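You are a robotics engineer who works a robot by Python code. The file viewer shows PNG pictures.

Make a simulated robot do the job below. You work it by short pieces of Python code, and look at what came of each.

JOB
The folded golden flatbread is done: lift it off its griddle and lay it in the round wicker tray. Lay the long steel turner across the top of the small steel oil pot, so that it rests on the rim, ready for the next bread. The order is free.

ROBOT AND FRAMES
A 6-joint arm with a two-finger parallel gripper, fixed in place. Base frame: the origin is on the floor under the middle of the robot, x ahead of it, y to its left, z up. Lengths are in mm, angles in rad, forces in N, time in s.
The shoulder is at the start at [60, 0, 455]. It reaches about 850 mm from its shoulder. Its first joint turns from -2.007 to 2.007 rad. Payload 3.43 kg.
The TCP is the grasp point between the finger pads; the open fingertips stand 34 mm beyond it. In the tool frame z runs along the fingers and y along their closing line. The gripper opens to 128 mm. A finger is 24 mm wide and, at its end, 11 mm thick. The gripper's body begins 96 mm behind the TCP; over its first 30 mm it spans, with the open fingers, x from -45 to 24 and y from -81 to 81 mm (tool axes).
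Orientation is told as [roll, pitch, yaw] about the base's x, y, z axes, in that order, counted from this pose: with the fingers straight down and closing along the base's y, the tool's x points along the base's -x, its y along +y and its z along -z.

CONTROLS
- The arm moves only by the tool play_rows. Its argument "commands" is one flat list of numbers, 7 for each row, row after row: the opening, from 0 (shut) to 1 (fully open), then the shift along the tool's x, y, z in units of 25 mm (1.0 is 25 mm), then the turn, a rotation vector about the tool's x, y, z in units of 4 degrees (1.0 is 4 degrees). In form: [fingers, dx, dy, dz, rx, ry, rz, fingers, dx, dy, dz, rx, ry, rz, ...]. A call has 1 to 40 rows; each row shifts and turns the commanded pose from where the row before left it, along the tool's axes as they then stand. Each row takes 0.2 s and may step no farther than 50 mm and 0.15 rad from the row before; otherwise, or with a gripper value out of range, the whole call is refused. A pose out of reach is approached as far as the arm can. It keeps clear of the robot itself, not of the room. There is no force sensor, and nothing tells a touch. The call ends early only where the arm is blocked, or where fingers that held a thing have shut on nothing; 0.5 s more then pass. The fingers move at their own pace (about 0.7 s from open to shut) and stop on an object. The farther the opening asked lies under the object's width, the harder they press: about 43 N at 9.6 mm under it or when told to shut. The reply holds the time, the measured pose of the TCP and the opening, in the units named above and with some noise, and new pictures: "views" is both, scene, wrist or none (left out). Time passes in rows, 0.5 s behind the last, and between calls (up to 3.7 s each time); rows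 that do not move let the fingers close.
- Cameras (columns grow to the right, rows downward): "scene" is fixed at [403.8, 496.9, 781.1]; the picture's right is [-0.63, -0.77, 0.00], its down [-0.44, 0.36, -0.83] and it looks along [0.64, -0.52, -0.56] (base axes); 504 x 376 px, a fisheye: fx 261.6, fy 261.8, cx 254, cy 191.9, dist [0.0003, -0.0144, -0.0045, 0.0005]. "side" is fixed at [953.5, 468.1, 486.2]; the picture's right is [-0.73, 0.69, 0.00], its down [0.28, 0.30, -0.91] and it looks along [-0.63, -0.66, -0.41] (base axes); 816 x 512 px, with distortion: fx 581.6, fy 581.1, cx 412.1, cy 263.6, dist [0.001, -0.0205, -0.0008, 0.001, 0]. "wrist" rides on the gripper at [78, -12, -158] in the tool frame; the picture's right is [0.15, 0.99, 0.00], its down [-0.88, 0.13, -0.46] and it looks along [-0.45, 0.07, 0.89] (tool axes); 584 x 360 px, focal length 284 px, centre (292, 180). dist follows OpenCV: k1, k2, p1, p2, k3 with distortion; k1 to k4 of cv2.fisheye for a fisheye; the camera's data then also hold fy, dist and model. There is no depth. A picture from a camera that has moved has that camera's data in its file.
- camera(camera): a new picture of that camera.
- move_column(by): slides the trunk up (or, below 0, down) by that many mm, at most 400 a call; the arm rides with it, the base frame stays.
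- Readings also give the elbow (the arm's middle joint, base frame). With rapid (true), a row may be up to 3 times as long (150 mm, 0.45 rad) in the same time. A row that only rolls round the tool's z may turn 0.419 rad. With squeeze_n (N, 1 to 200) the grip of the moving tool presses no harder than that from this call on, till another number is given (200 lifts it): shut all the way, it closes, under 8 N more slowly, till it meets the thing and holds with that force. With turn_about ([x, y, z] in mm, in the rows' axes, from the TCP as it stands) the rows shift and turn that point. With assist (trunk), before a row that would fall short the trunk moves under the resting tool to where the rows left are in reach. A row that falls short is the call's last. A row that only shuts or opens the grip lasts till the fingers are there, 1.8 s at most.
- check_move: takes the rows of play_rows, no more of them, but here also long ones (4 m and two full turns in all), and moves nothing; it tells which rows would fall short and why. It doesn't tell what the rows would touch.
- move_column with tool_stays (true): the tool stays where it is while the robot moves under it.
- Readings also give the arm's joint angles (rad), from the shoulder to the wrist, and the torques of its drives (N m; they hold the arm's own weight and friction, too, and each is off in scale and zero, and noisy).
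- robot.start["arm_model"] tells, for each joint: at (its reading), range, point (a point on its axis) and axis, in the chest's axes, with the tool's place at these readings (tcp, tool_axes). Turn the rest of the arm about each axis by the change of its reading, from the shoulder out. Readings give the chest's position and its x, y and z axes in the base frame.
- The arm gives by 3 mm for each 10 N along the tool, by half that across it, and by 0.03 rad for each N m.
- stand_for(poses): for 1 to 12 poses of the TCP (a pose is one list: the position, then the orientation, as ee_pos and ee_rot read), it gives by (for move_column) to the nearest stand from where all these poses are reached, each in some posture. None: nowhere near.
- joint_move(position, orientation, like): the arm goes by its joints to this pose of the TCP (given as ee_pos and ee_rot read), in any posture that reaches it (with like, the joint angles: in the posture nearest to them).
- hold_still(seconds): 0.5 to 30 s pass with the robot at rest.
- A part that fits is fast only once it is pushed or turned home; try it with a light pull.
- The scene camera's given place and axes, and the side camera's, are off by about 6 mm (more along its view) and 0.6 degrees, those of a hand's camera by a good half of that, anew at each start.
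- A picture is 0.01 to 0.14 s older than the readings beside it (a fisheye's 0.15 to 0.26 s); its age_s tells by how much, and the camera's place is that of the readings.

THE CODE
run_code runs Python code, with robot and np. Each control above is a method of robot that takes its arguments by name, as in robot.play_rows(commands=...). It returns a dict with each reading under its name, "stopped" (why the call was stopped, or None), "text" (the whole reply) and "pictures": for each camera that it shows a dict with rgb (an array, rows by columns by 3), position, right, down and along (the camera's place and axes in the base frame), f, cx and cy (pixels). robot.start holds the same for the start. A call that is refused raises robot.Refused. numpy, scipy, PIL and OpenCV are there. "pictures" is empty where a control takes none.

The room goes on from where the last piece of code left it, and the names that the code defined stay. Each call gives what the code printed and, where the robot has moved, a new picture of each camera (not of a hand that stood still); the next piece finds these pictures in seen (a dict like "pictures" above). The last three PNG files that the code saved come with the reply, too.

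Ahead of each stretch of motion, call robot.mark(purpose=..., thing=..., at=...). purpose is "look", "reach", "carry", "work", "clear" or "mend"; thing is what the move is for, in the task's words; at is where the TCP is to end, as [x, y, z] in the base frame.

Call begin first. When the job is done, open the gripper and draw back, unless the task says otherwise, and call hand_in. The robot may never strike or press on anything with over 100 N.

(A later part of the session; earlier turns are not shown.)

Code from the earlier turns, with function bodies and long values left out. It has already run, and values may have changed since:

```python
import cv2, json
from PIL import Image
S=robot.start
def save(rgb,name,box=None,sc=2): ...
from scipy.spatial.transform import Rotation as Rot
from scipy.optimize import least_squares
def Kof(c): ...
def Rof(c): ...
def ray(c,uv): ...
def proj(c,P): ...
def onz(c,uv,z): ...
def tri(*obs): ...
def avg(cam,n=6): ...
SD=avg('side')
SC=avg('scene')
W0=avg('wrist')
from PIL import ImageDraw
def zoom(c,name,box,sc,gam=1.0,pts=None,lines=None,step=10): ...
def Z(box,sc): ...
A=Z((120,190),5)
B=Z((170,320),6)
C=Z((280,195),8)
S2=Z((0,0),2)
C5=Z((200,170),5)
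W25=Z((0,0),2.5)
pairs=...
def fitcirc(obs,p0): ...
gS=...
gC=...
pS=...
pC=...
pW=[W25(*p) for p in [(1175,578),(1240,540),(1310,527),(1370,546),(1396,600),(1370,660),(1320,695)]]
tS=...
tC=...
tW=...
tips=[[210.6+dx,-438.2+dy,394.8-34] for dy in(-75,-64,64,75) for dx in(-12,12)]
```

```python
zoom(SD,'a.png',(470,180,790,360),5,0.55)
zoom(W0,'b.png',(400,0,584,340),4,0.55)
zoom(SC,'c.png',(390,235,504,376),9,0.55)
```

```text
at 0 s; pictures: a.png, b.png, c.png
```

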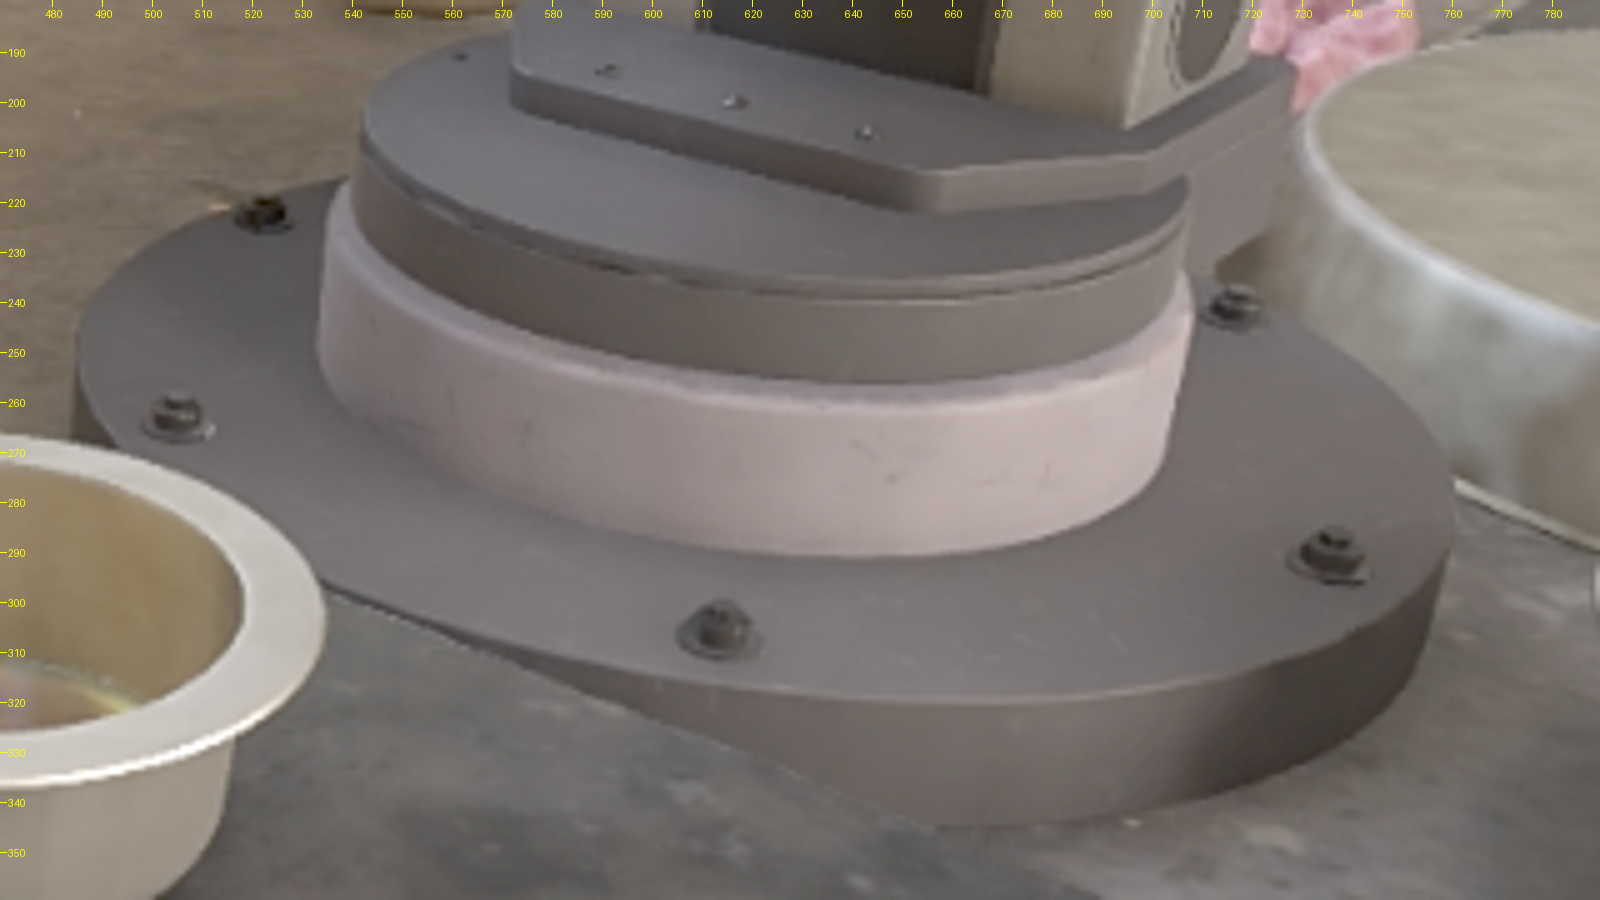

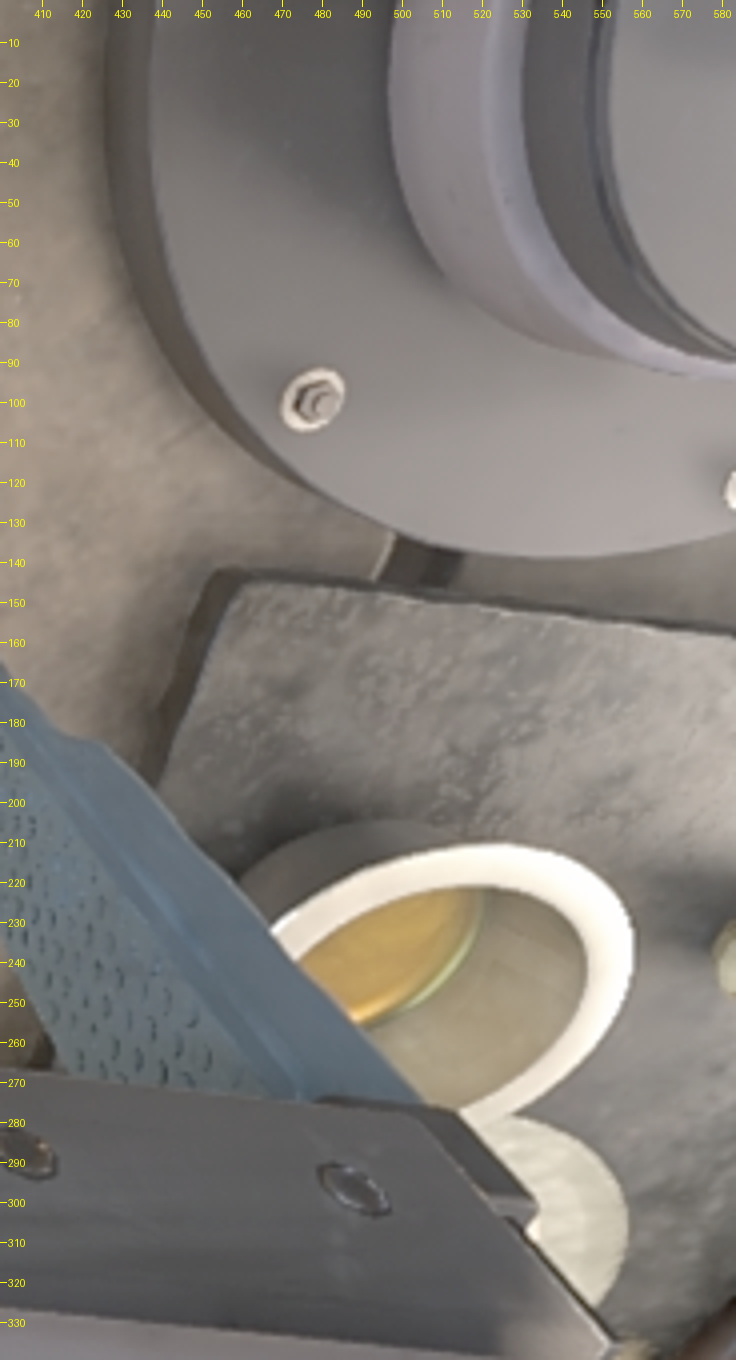

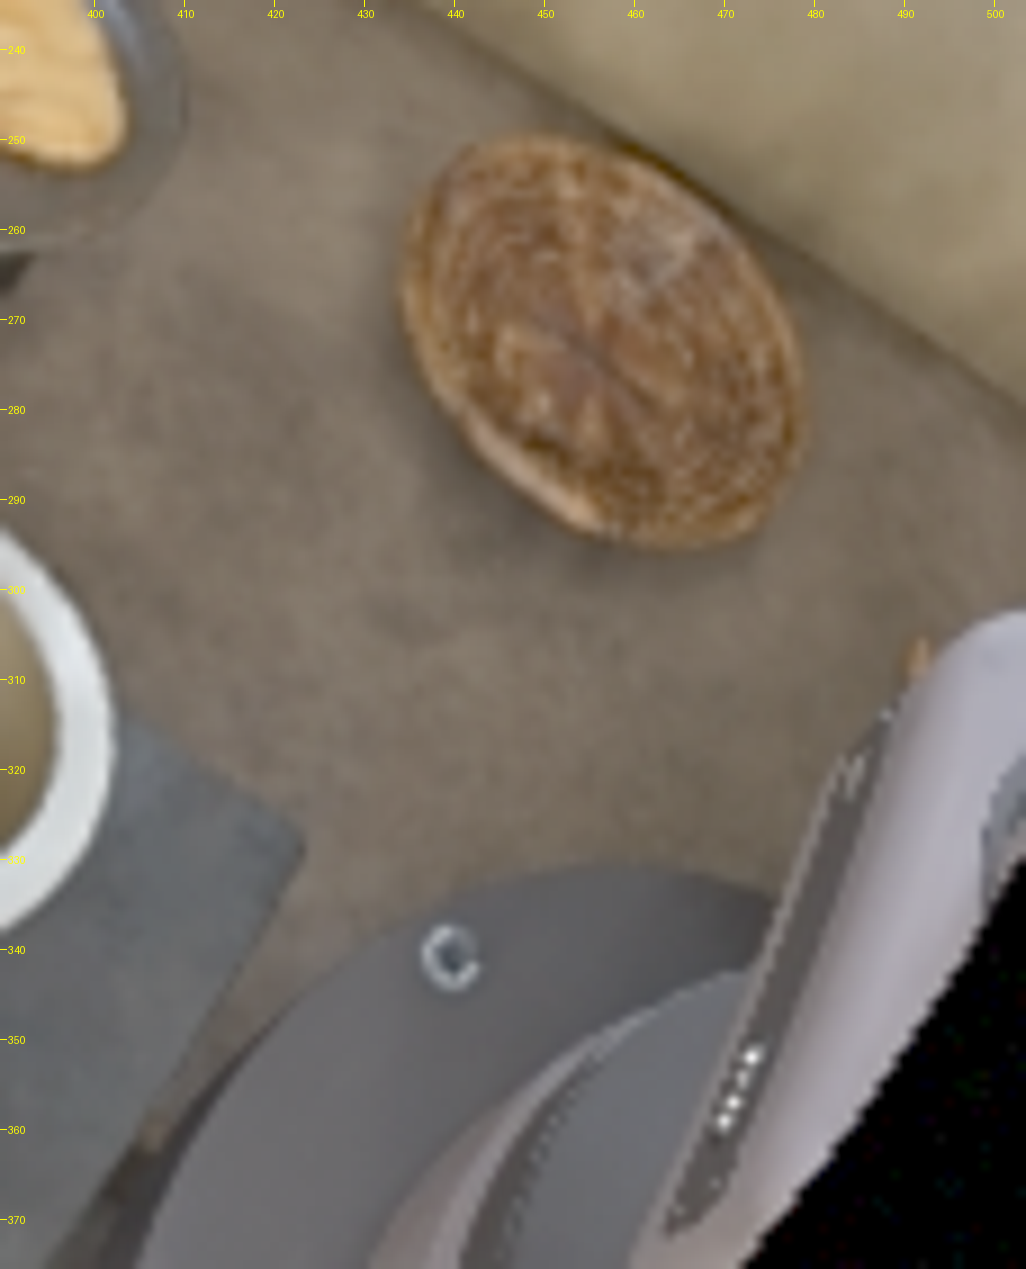

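```python
A2=Z((470,180),5);B2=Z((400,0),4);C2=Z((390,235),9)
def adj(c,p):
    c=dict(c);R=Rof(c)
    U,_,Vt=np.linalg.svd(R);R=U@Vt
    c['position']=c['position']+p[:3]@R
    R2=Rot.from_rotvec(p[3:]/1000).as_matrix()@R
    c['right'],c['down'],c['along']=R2
    return c
cams={'SD':(SD,0),'SC':(SC,1),'W0':(W0,2)}
PT={k:{'SD':a,'SC':b} for k,(a,b) in pairs.items()}
PT['bolt']={'SD':A2(177,428),'SC':C2(450,957),'W0':B2(313,400)}
PT['slab2']={'SC':C2(305,836),'W0':B2(240,580)}
PT['barA']={'SD':A(1068,254),'W0':W25(629,290)}
PT['barB']={'SD':A(1236,208),'W0':W25(643,168)}
F=Z((320,0),10);FW=Z((150,100),5);FC=Z((460,180),14)
t0=np.array([210.6,-438.2,360.8])
KN=[('SD',t0+[11.5,-64,0],F(245,666)),('SD',t0+[-11.5,-64,0],F(343,659)),('SD',t0+[11.5,64,0],F(686,716)),('SD',t0+[-11.5,74,0],F(812,710)),
('W0',t0+[-11.5,-64,0],FW(263,147)),('W0',t0+[11.5,-64,0],FW(265,303)),('W0',t0+[-11.5,64,0],FW(1152,275)),('W0',t0+[11.5,64,0],FW(1111,412)),
('SC',t0+[0,69.5,0],FC(537,728)),('SC',t0+[0,-69.5,0],FC(563,470))]
CI={'griddle':({'SD':gS,'SC':gC,'W0':[W25(*p) for p in [(745,636),(800,617),(860,614),(920,631),(962,660)]]},[607,-285,130,134]),
'pot':({'SD':pS,'SC':pC,'W0':[B2(*p) for p in [(272,928),(380,865),(500,843),(590,870),(634,950),(600,1040),(520,1108)]]},[446,22,135,96]),
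'tray':({'SD':tS,'SC':tC,'W0':tW},[235,-500,42,132]),
'foot':({'SD':[A2(*p) for p in [(77,360),(130,260),(320,183),(700,682),(1000,701),(1250,665),(1400,600),(1453,510),(1400,390)]],'SC':[C2(*p) for p in [(770,900),(620,865),(450,897),(300,995),(200,1130),(140,1260)]],'W0':[B2(*p) for p in [(150,100),(170,290),(260,445),(400,532),(550,557),(700,538)]]},[0,0,50,230]),
'plate':({'SD':[B(*p) for p in [(362,958),(500,825),(700,680),(1000,570),(1270,535),(1490,548)]]+[S2(1098,1020),S2(1040,930),S2(940,860)],'SC':[C5(*p) for p in [(116,660),(160,550),(260,480),(370,463),(480,490),(570,570),(603,670),(560,780),(470,848),(360,868),(240,840),(150,760)]]},[720,170,70,160])}
FLOOR=['stove']
def BA(verbose=True):
    pk=list(PT);ck=list(CI)
    x0=np.r_[np.zeros(18),np.concatenate([tri(*[(cams[c][0],uv) for c,uv in PT[k].items()])[0] for k in pk]),np.concatenate([CI[k][1] for k in ck])]
    def unpack(x):
        cs={n:adj(c,x[6*i:6*i+6]) for n,(c,i) in cams.items()}
        P={k:x[18+3*i:21+3*i] for i,k in enumerate(pk)};o=18+3*len(pk)
        Q={k:x[o+4*i:o+4*i+4] for i,k in enumerate(ck)}
        return cs,P,Q
    def res(x,rep=False):
        cs,P,Q=unpack(x);r=[]
        r+=list(x[:12]/np.tile([4,4,8,7,7,7],2));r+=list(x[12:18]/np.array([2,2,4,4,4,4]))
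        for k in pk:
            e=np.concatenate([proj(cs[c],P[k])[0]-uv for c,uv in PT[k].items()]);r+=list(e/0.7)
            if rep:print(k,P[k],e)
        for c,p,uv in KN:
            e=proj(cs[c],p)[0]-uv;r+=list(e/0.7)
            if rep:print('kn',c,e)
        for k in ck:
            q=Q[k];ee=[]
            for c,uv in CI[k][0].items():
                X=onz(cs[c],uv,q[2]);d=X[:,:2]-q[:2];th=np.arctan2(d[:,1],d[:,0])
                f=lambda th:proj(cs[c],np.c_[q[0]+q[3]*np.cos(th),q[1]+q[3]*np.sin(th),np.full(len(th),q[2])])
                a=f(th);t=f(th+.01)-a;t/=np.linalg.norm(t,axis=1,keepdims=True);dd=np.array(uv)-a
                ee+=list(dd[:,0]*t[:,1]-dd[:,1]*t[:,0])
            r+=list(np.array(ee)/(1.5 if k=='tray' else .7))
            if rep:print(k,q,'rms',np.std(ee).round(2))
        r+=list(Q['foot'][:2]/np.array([30,1.5]))
        for k in FLOOR:r.append(P[k][2]/1.5)
        return np.array(r)
    s=least_squares(res,x0,loss='soft_l1')
    if verbose: print(s.x[:18].reshape(3,6));res(s.x,True)
    return (*unpack(s.x),s.x[:18].reshape(3,6))
cs,P,Q,OFF=BA()
```

```text
[[ -0.5  -4.    4.4  14.9   5.8 -10.9]
 [ -0.9   0.9  -2.6  -1.5   1.9   5.8]
 [ -0.5  -0.8  -0.3  -0.6  -1.9  -4.5]]
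hole [793.6 -26.9  59.6] [ 0.   0.   0.  -0.2]
neckL [645.9 -21.2  65.7] [ 0.2  0.2  0.2 -1.3]
neckR [647.7 -32.6  69.9] [ 0.   0.   0.  -0.1]
heelL [612.8  -9.3  58.1] [-0.1 -0.1 -0.2  0.7]
heelR [612.  -44.5  57.4] [ 0.1  0.1  0.1 -0.3]
slabcorner [883.5 -80.9  58. ] [ 0.1  0.1  0.1 -0.3]
stove [ 589.5 -202.1   -0.1] [-0.  -0.1 -0.1  0.2]
bolt [ 185.5 -111.2   45.9] [ 0.3 -0.2 -0.2  0.  -0.2  0.1]
slab2 [ 267.8 -113.    52.4] [ 0.3  0.3 -0.1  0.2]
barA [ 280.1 -505.8    5.7] [-0.6 -0.1  0.4 -0.3]
barB [ 190.8 -502.9    2.7] [-1.3 -0.1  0.4 -0.4]
kn SD [ 0.9 -0.1]
kn SD [ 0.3 -0.4]
kn SD [-0.4  0. ]
kn SD [ 0.  -0.1]
kn W0 [0.2 1. ]
kn W0 [-0.2 -0.2]
kn W0 [-0.  -0.5]
kn W0 [-0.3 -0.2]
kn SC [-0.3 -0.7]
kn SC [-0.2  0. ]
griddle [ 611.1 -296.9  123.2  135.2] rms 0.41
pot [446.3  13.5 126.2  97.2] rms 0.5
tray [ 236.9 -505.    26.8  131.4] rms 0.78
foot [  2.4  -0.5  43.5 238.5] rms 0.43
plate [719.5 165.9  59.5 156. ] rms 0.69
at 0 s; pictures: none, as the robot has not moved
```

```python
sd,sc_,w0=cs['SD'],cs['SC'],cs['W0']
def ortho(c,x0,x1,y0,y1,z,s=3,gam=0.7,grid=20):
    # picture: right = -y, down = -x
    xs=np.arange(x1,x0,-1/s);ys=np.arange(y1,y0,-1/s)
    X,Y=np.meshgrid(xs,ys,indexing='ij')
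    uv=proj(c,np.c_[X.ravel(),Y.ravel(),np.full(X.size,z) if np.isscalar(z) else z(X,Y).ravel()]).reshape(*X.shape,2).astype(np.float32)
    o=cv2.remap(c['rgb'],uv[...,0],uv[...,1],cv2.INTER_CUBIC)
    im=Image.fromarray((255*(o/255.)**gam).astype(np.uint8));d=ImageDraw.Draw(im)
    for x in range(int(np.ceil(x0/grid))*grid,int(x1),grid):
        d.text((0,(x1-x)*s-5),str(x),fill='yellow')
        for y in range(int(np.ceil(y0/grid))*grid,int(y1),grid):
            u,v=(y1-y)*s,(x1-x)*s;d.line([u-2,v,u+2,v],fill='cyan');d.line([u,v-2,u,v+2],fill='cyan')
    for y in range(int(np.ceil(y0/grid))*grid,int(y1),grid): d.text(((y1-y)*s-10,0),str(y),fill='yellow')
    return im
def hcat(ims,name):
    o=Image.new('RGB',(sum(i.width for i in ims),max(i.height for i in ims)));x=0
    for i in ims:o.paste(i,(x,0));x+=i.width
    o.save(name)
hcat([ortho(c,460,760,-445,-150,122,2.7) for c in(sd,sc_)],'a.png')
hcat([ortho(c,480,840,-110,60,58,3) for c in(sd,sc_)],'b.png')
def bmask(c,box,k=6):
    im=np.array(Image.fromarray(c['rgb']).crop(box).resize(((box[2]-box[0])*k,(box[3]-box[1])*k),Image.BICUBIC)).astype(float)
    m=((im[...,0]>150)&(im[...,0]-im[...,2]>50)).astype(np.uint8)
    m=cv2.morphologyEx(m,cv2.MORPH_OPEN,np.ones((9,9),np.uint8))
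    cn=max(cv2.findContours(m,cv2.RETR_EXTERNAL,cv2.CHAIN_APPROX_NONE)[0],key=cv2.contourArea)[:,0]
    return (cn+.5)/k-.5+box[:2]
bS=bmask(sd,(140,230,310,305));bC=bmask(sc_,(345,210,415,262))
import matplotlib; matplotlib.use('Agg')
```

```text
Traceback (most recent call last):
  File "code6", line 29, in <module>
    import matplotlib; matplotlib.use('Agg')
    ^^^^^^^^^^^^^^^^^
ModuleNotFoundError: No module named 'matplotlib'
at 0 s; pictures: a.png, b.png
```

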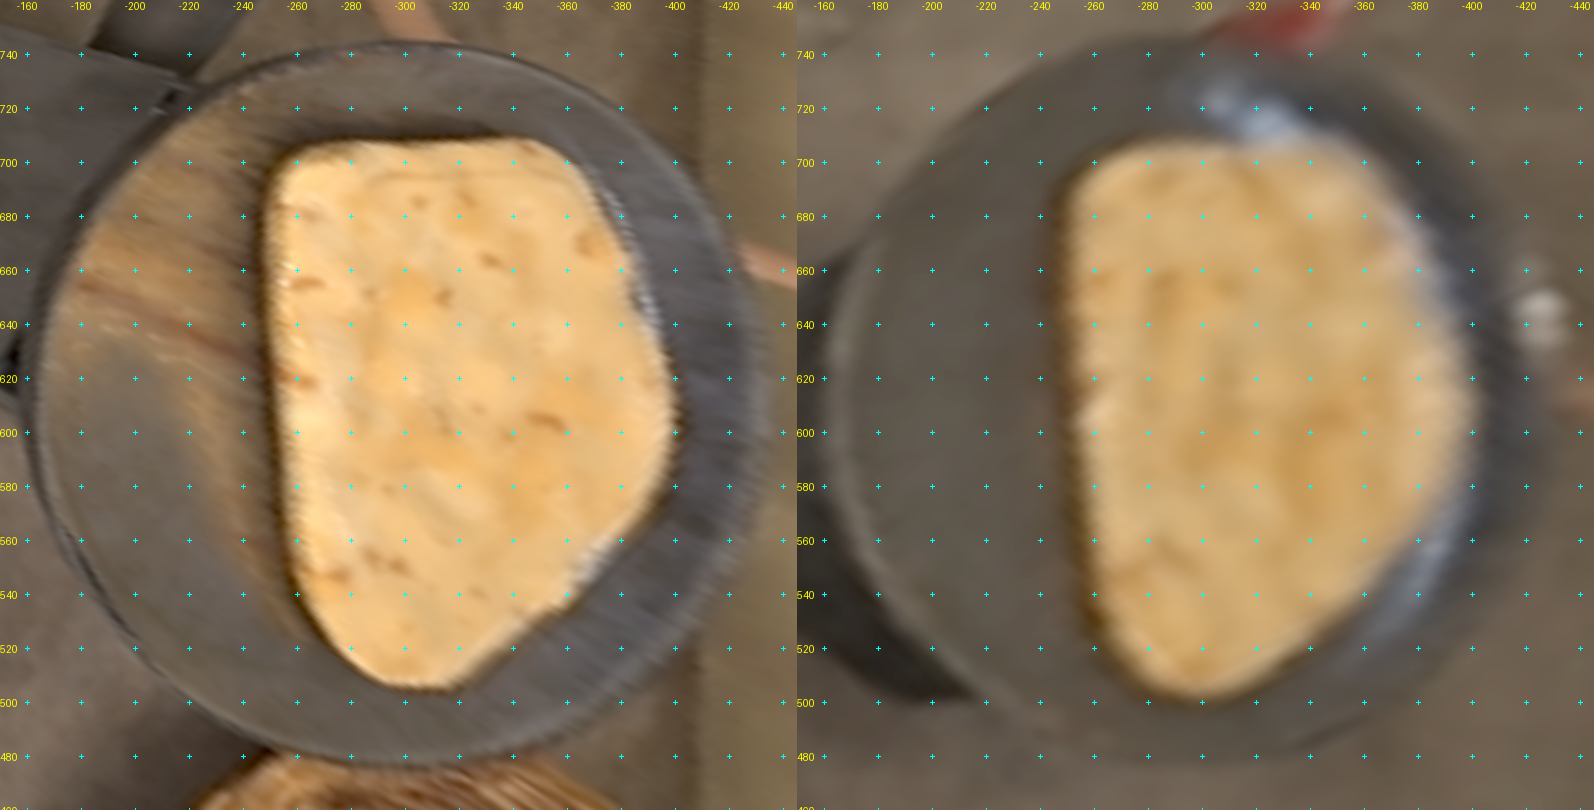

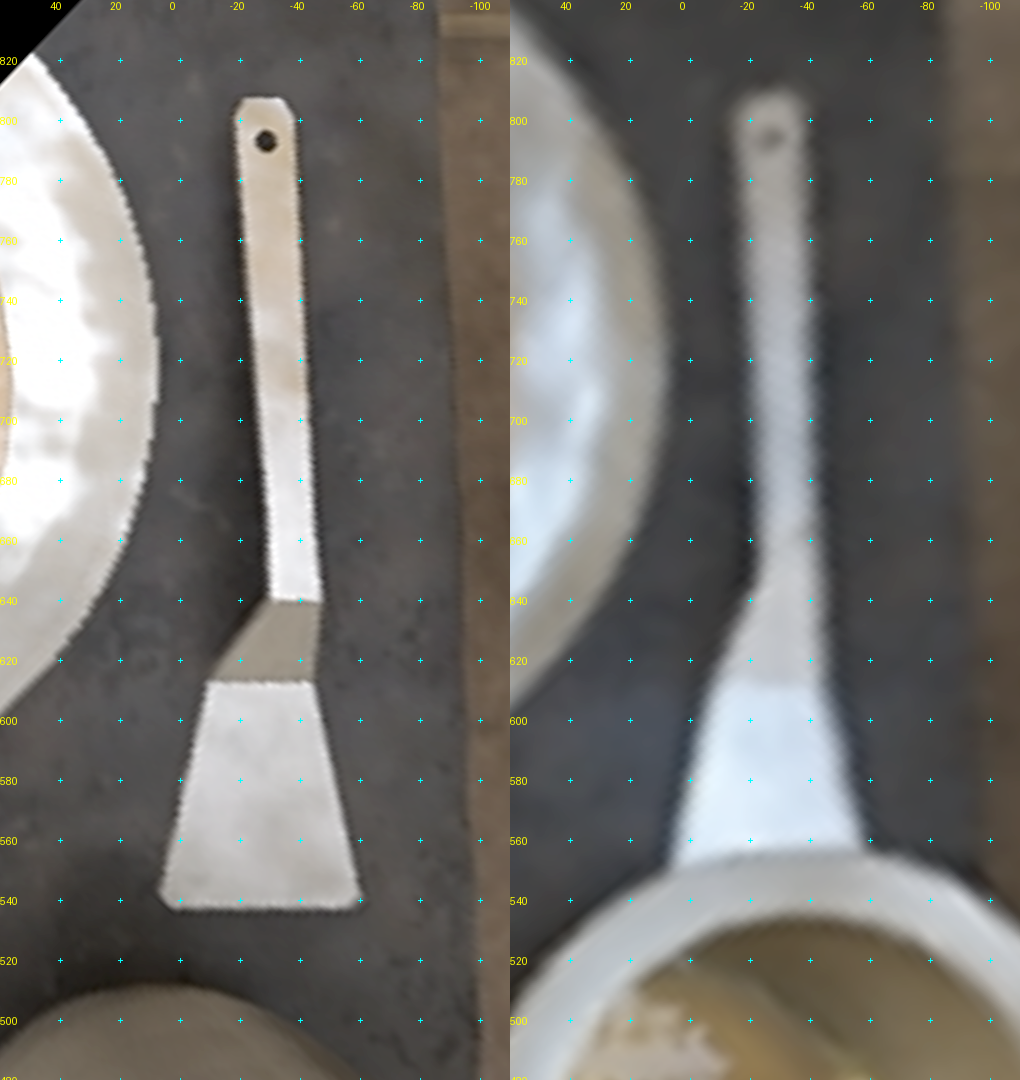

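```python
from scipy.interpolate import CubicSpline, PchipInterpolator
from scipy.spatial.transform import Slerp
R0=np.diag([-1.,1,-1])
def RM(rpy): return Rot.from_euler('xyz',rpy).as_matrix()@R0
def RPY(R): return Rot.from_matrix(R@R0.T).as_euler('xyz')
cmd={'p':np.array([210.3,-438.1,395.0]),'R':RM([0,0,0]),'g':1.0}
def plan(wps,v=35,w=0.11,st=None,ease=True,nmin=2):
    # wps: list of (pos,R,grip); smooth path, v mm per row at most
    st=st or cmd
    P=np.array([st['p']]+[np.array(a[0],float) for a in wps]);Rs=Rot.from_matrix([st['R']]+[a[1] for a in wps]);G=[st['g']]+[a[2] for a in wps]
    seg=[max(np.linalg.norm(P[i+1]-P[i])/v,(Rs[i].inv()*Rs[i+1]).magnitude()/w,1e-3) for i in range(len(wps))]
    s=np.r_[0,np.cumsum(seg)];n=max(nmin,int(np.ceil(s[-1]+(1.6 if ease else 0))))
    wt=np.ones(n)
    if ease and n>=4: wt[[0,-1]]=.4;wt[[1,-2]]=.8
    u=np.minimum(np.cumsum(wt)/wt.sum()*s[-1],s[-1])
    pp=PchipInterpolator(s,P)(u);rr=Slerp(s,Rs)(u).as_matrix();gg=np.interp(u,s,G)
    return list(zip(pp,rr,gg))
def rows(path,st=None):
    st=st or cmd
    p,R=st['p'],st['R'];out=[]
    for q,Rq,g in path:
        out+=[float(g),*(R.T@(q-p)/25),*(Rot.from_matrix(R.T@Rq).as_rotvec()/np.radians(4))];p,R=q,Rq
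    return [float(x) for x in out]
def play(path,**kw):
    r=robot.play_rows(commands=rows(path),**kw)
    cmd['p'],cmd['R'],cmd['g']=path[-1]
    print('stopped',r['stopped'],'pos',r['ee_pos'],'cmd',cmd['p'],'rot',r['ee_rot'],'cmd',[round(float(a),3) for a in RPY(cmd['R'])],'gap',r['finger_gap'],'\n q',r['joint angles'],'tq',r['joint torques'],'chest',r['chest position'])
    return r
def go(wps,v=35,w=0.11,**kw): return play(plan(wps,v,w),**kw)
def wrist(n=4): return adj(avg('wrist',n),OFF[2])
RT=RM([0,-np.radians(10),0])
w1=([455,-335,265],RM([0,-0.08,0]),1.0);w2=([575,-205,220],RM([0,-0.13,0]),0.36);w3=([645,-27,170],RT,0.36)
print(robot.check_move(commands=rows(plan([w1,w2,w3,([660,-27,92],RT,.36)])))['text'])
robot.mark(purpose='reach',thing='long steel turner',at=[660,-27,93])
r=go([w1])
W1raw=avg('wrist',4);W1=adj(W1raw,OFF[2]);SD1=avg('side',3);SC1=avg('scene',3);r1=r
zoom(W1,'a.png',(130,60,470,300),4.5,0.7)
```

```text
every row is in reach
stopped None pos [455.4, -334.3, 265.1] cmd [ 455. -335.  265.] rot [-0.002, -0.075, -0.005] cmd [0.0, -0.08, 0.0] gap 128.1 
 q [0.728, 0.752, 0.0, 1.384, 0.059, 0.949, -0.756] tq [-0.1, -14.1, -0.55, -5.47, 0.27, -0.06, 0.04] chest [-0.6, 0.8, 454.8]
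at 3 s; pictures: scene, wrist, side, a.png
```

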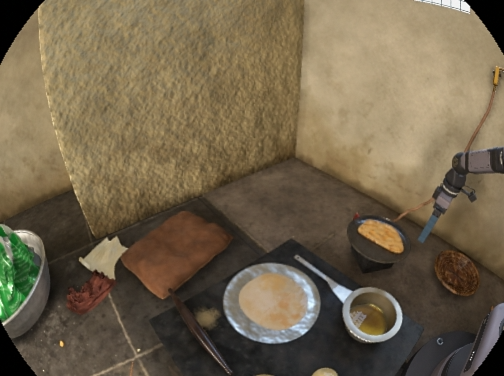

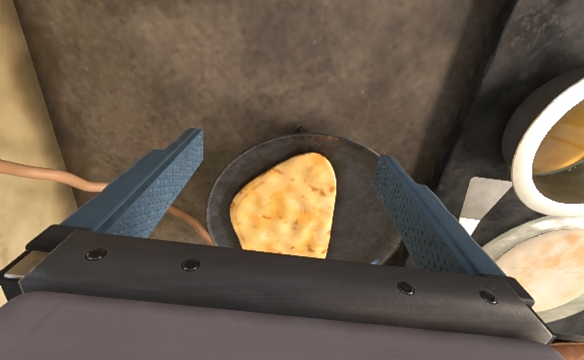

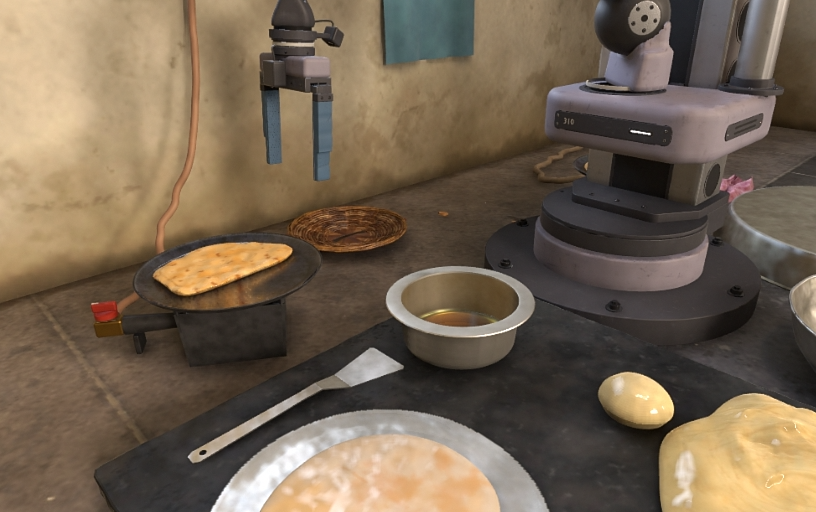

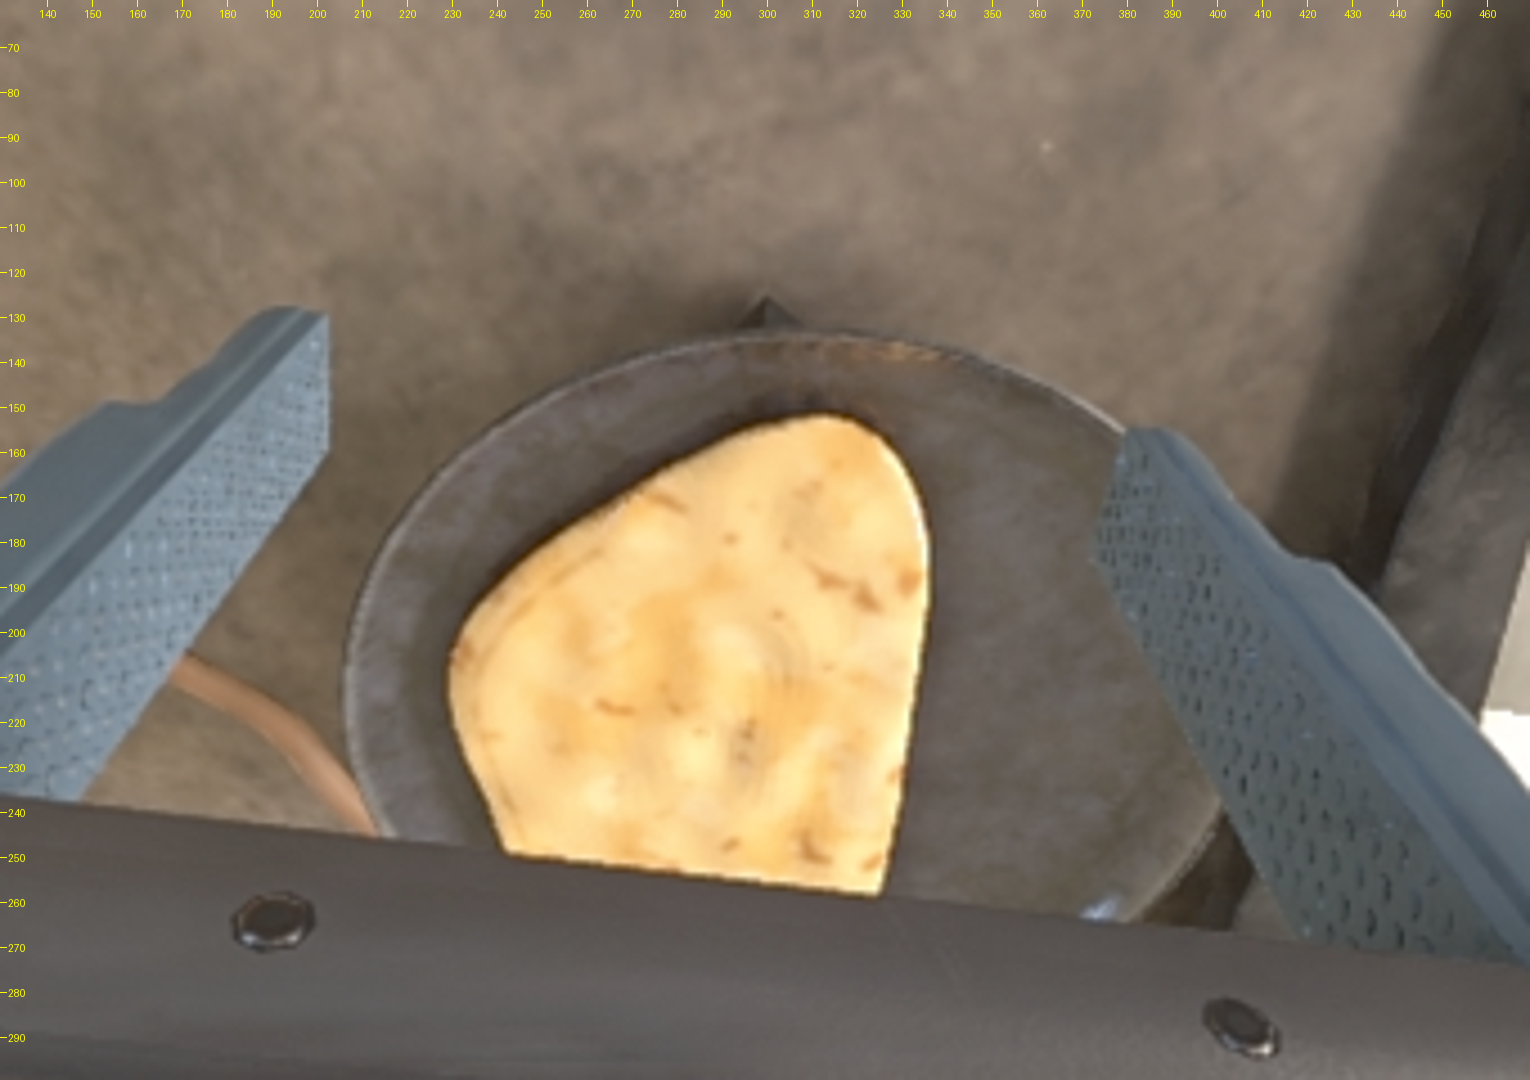

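```python
D=Z((130,60),4.5)
cams['W1']=(W1raw,2)
CI['griddle'][0]['W1']=[D(*p) for p in [(378,822),(343,690),(375,555),(470,435),(620,358),(800,330),(960,350),(1100,413),(1200,848),(1140,912)]]
PT['s1']={'SD':A(490,324),'W1':D(612,708)}
PT['s2']={'SD':A(733,327),'W1':D(828,581)}
PT['s3']={'SD':A(741,338),'W1':D(866,599)}
PT['s4']={'SD':A(789,345),'W1':D(908,580)}
PT['s5']={'SD':A(588,431),'W1':D(897,773)}
PT['s6']={'SD':A(468,467),'W1':D(873,862)}
PT['s7']={'SD':A(406,406),'W1':D(730,845)}
cs,P,Q,OFF=BA();sd,sc_,W1=cs['SD'],cs['SC'],cs['W1']
hcat([ortho(c,460,760,-445,-150,122,2.7) for c in(sd,W1)],'a.png')
zoom(SD1,'b.png',(230,0,370,195),6,0.6)
zoom(SD,'c.png',(140,230,310,315),10,0.8)
```

```text
[[ 0.3 -2.6  4.1 14.   6.3 -9.4]
 [-1.8  0.8 -2.4 -0.2  2.7  6.8]
 [-0.4 -1.2 -1.2  1.6 -1.4 -3.6]]
hole [793.8 -25.1  59.2] [ 0.   0.   0.  -0.1]
neckL [646.2 -19.8  65.4] [ 0.2  0.2  0.2 -1.3]
neckR [648.  -31.2  69.6] [ 0.   0.   0.  -0.1]
heelL [613.1  -7.9  57.9] [-0.1 -0.1 -0.2  0.7]
heelR [612.3 -43.1  57.1] [ 0.1  0.1  0.1 -0.3]
slabcorner [883.6 -78.9  57.5] [ 0.1  0.1  0.1 -0.3]
stove [ 590.  -200.4   -0.1] [-0.  -0.1 -0.1  0.1]
bolt [ 185.7 -110.8   45.7] [ 0.2 -0.1 -0.1  0.  -0.2  0.1]
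slab2 [ 268.3 -112.4   52. ] [ 0.3  0.3 -0.1  0.2]
barA [ 280.7 -505.9    5.3] [-0.9 -0.1  0.4 -0.4]
barB [ 191.3 -503.1    2.4] [-1.6 -0.1  0.5 -0.4]
s1 [ 605.  -350.2  122. ] [ 0.2  0.1 -0.1  0.1]
s2 [ 551.6 -295.1  121.9] [-0. -0.  0. -0.]
s3 [ 555.3 -283.8  122.9] [-0. -0.  0. -0.]
s4 [ 547.5 -273.   121.8] [-1.4 -0.2  0.4 -0.5]
s5 [ 618.8 -261.7  120.4] [ 0.2  0.1 -0.1  0.1]
s6 [ 655.6 -261.9  121.6] [ 0.1  0.1 -0.1  0.1]
s7 [ 652.2 -308.2  123.9] [-0.1 -0.   0.1 -0.1]
kn SD [ 1.1 -0.3]
kn SD [ 0.5 -0.5]
kn SD [-0.2 -0.2]
kn SD [ 0.2 -0.3]
kn W0 [0.6 1.1]
kn W0 [ 0.2 -0.2]
kn W0 [-0.5 -0.4]
kn W0 [-0.7 -0.2]
kn SC [-0.1 -0.7]
kn SC [0.1 0.1]
griddle [ 612.  -294.7  122.8  134.5] rms 0.48
pot [446.8  14.7 126.1  97.2] rms 0.52
tray [ 237.5 -505.2   26.3  131.7] rms 0.75
foot [  2.6  -0.3  43.5 238.6] rms 0.46
plate [719.4 167.4  59.3 155.8] rms 0.68
at 3 s; pictures: a.png, b.png, c.png
```

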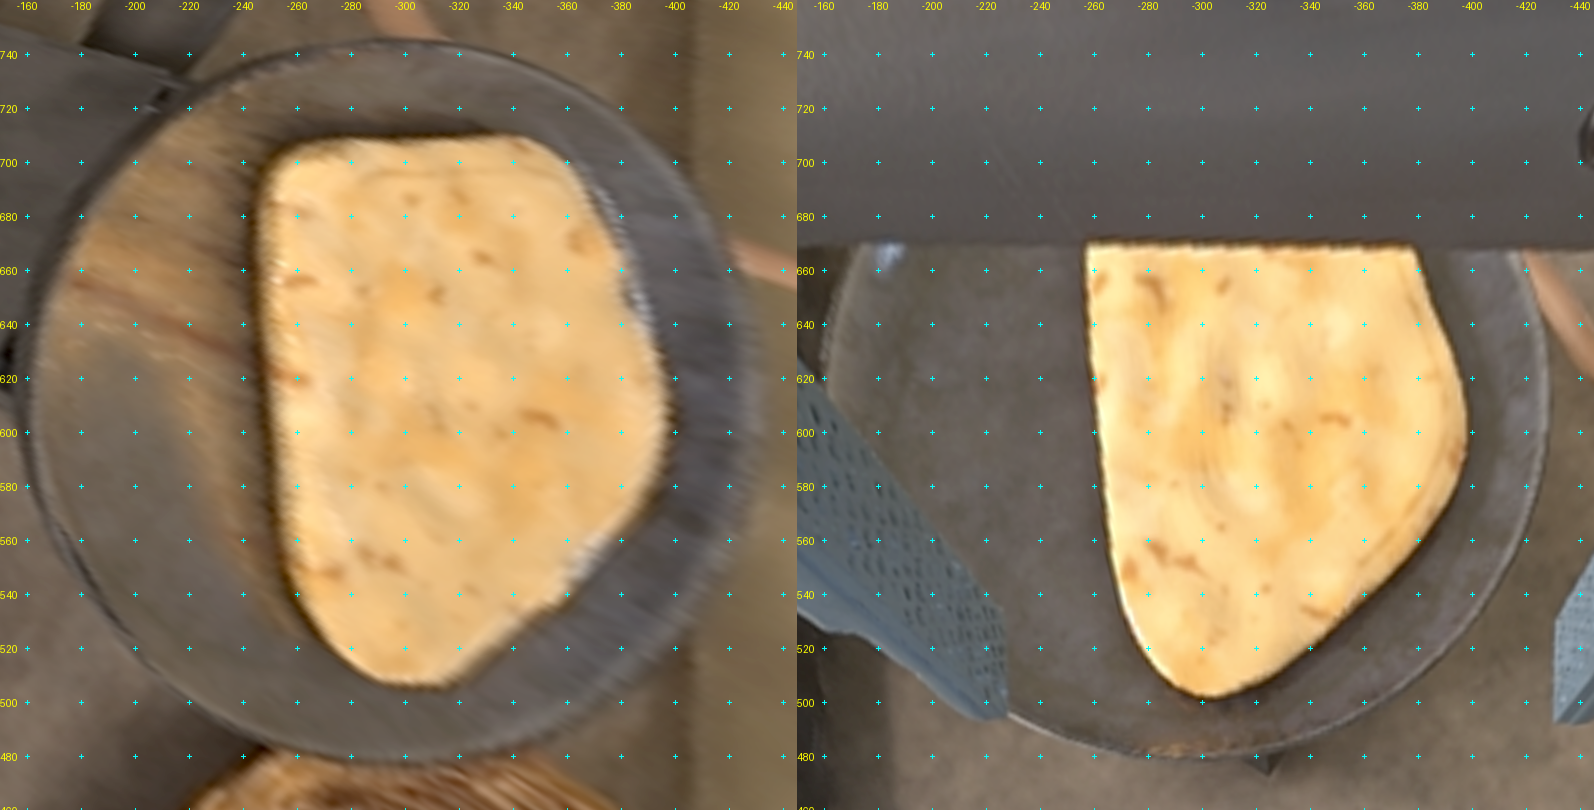

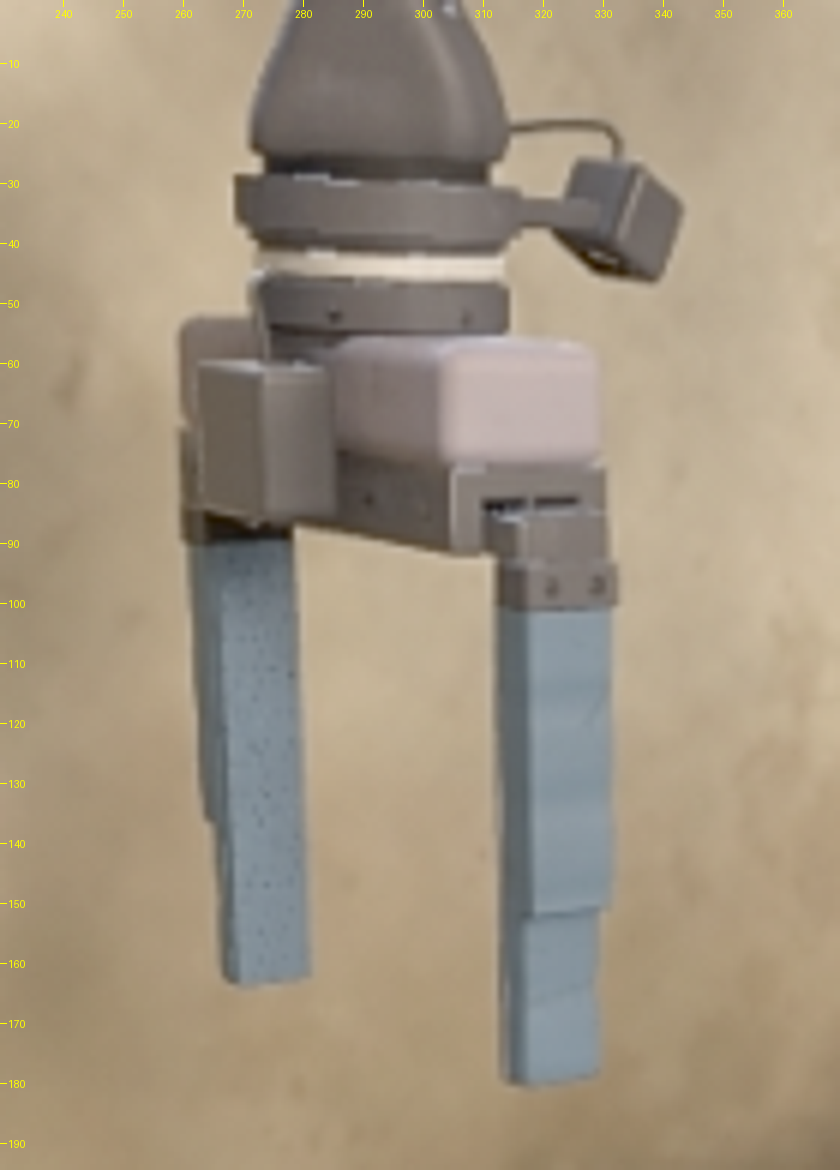

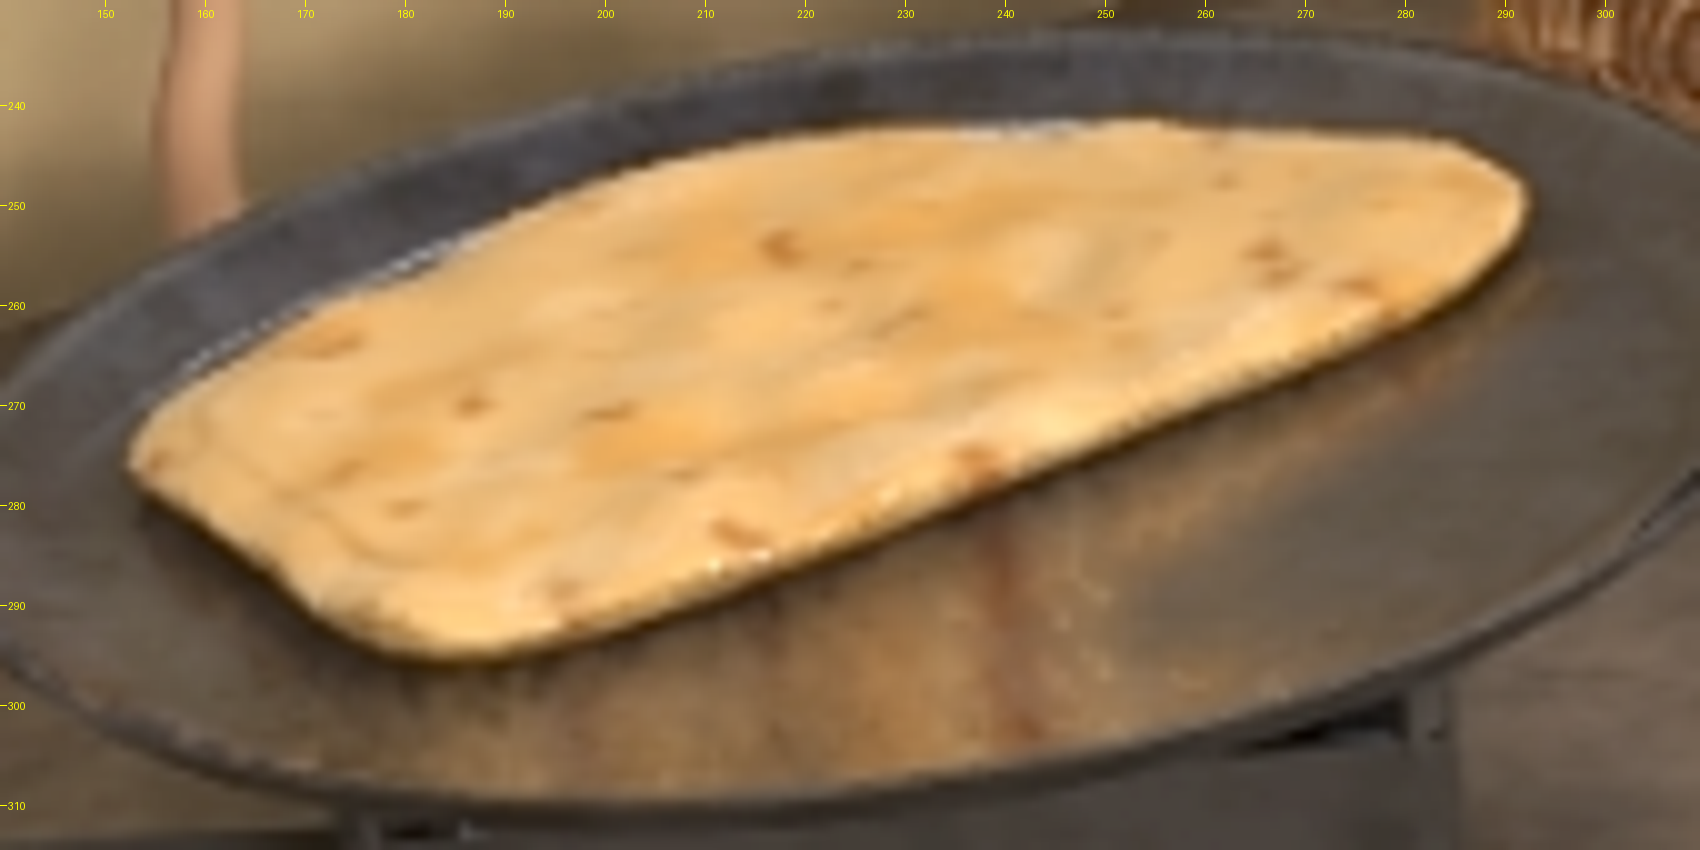

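```python
r2=go([([540,-258,230],RM([0,-0.16,0]),1.0)])
W2raw=avg('wrist',8);W2=adj(W2raw,OFF[2]);SD2=avg('side',3);SC2=avg('scene',3)
zoom(W2,'a.png',(110,30,430,270),4.8,0.6)
hcat([ortho(c,460,760,-445,-150,116,2.7,0.5) for c in(W1,W2)],'b.png')
```

```text
stopped None pos [539.9, -259.0, 231.8] cmd [ 540. -258.  230.] rot [-0.002, -0.156, 0.001] cmd [0.0, -0.16, 0.0] gap 128.1 
 q [0.531, 0.838, 0.0, 1.358, 0.106, 0.813, -0.6] tq [0.6, -15.65, -0.27, -4.67, 0.27, -0.33, -0.07] chest [-0.6, 0.8, 454.8]
at 4 s; pictures: scene, wrist, side, a.png, b.png
```

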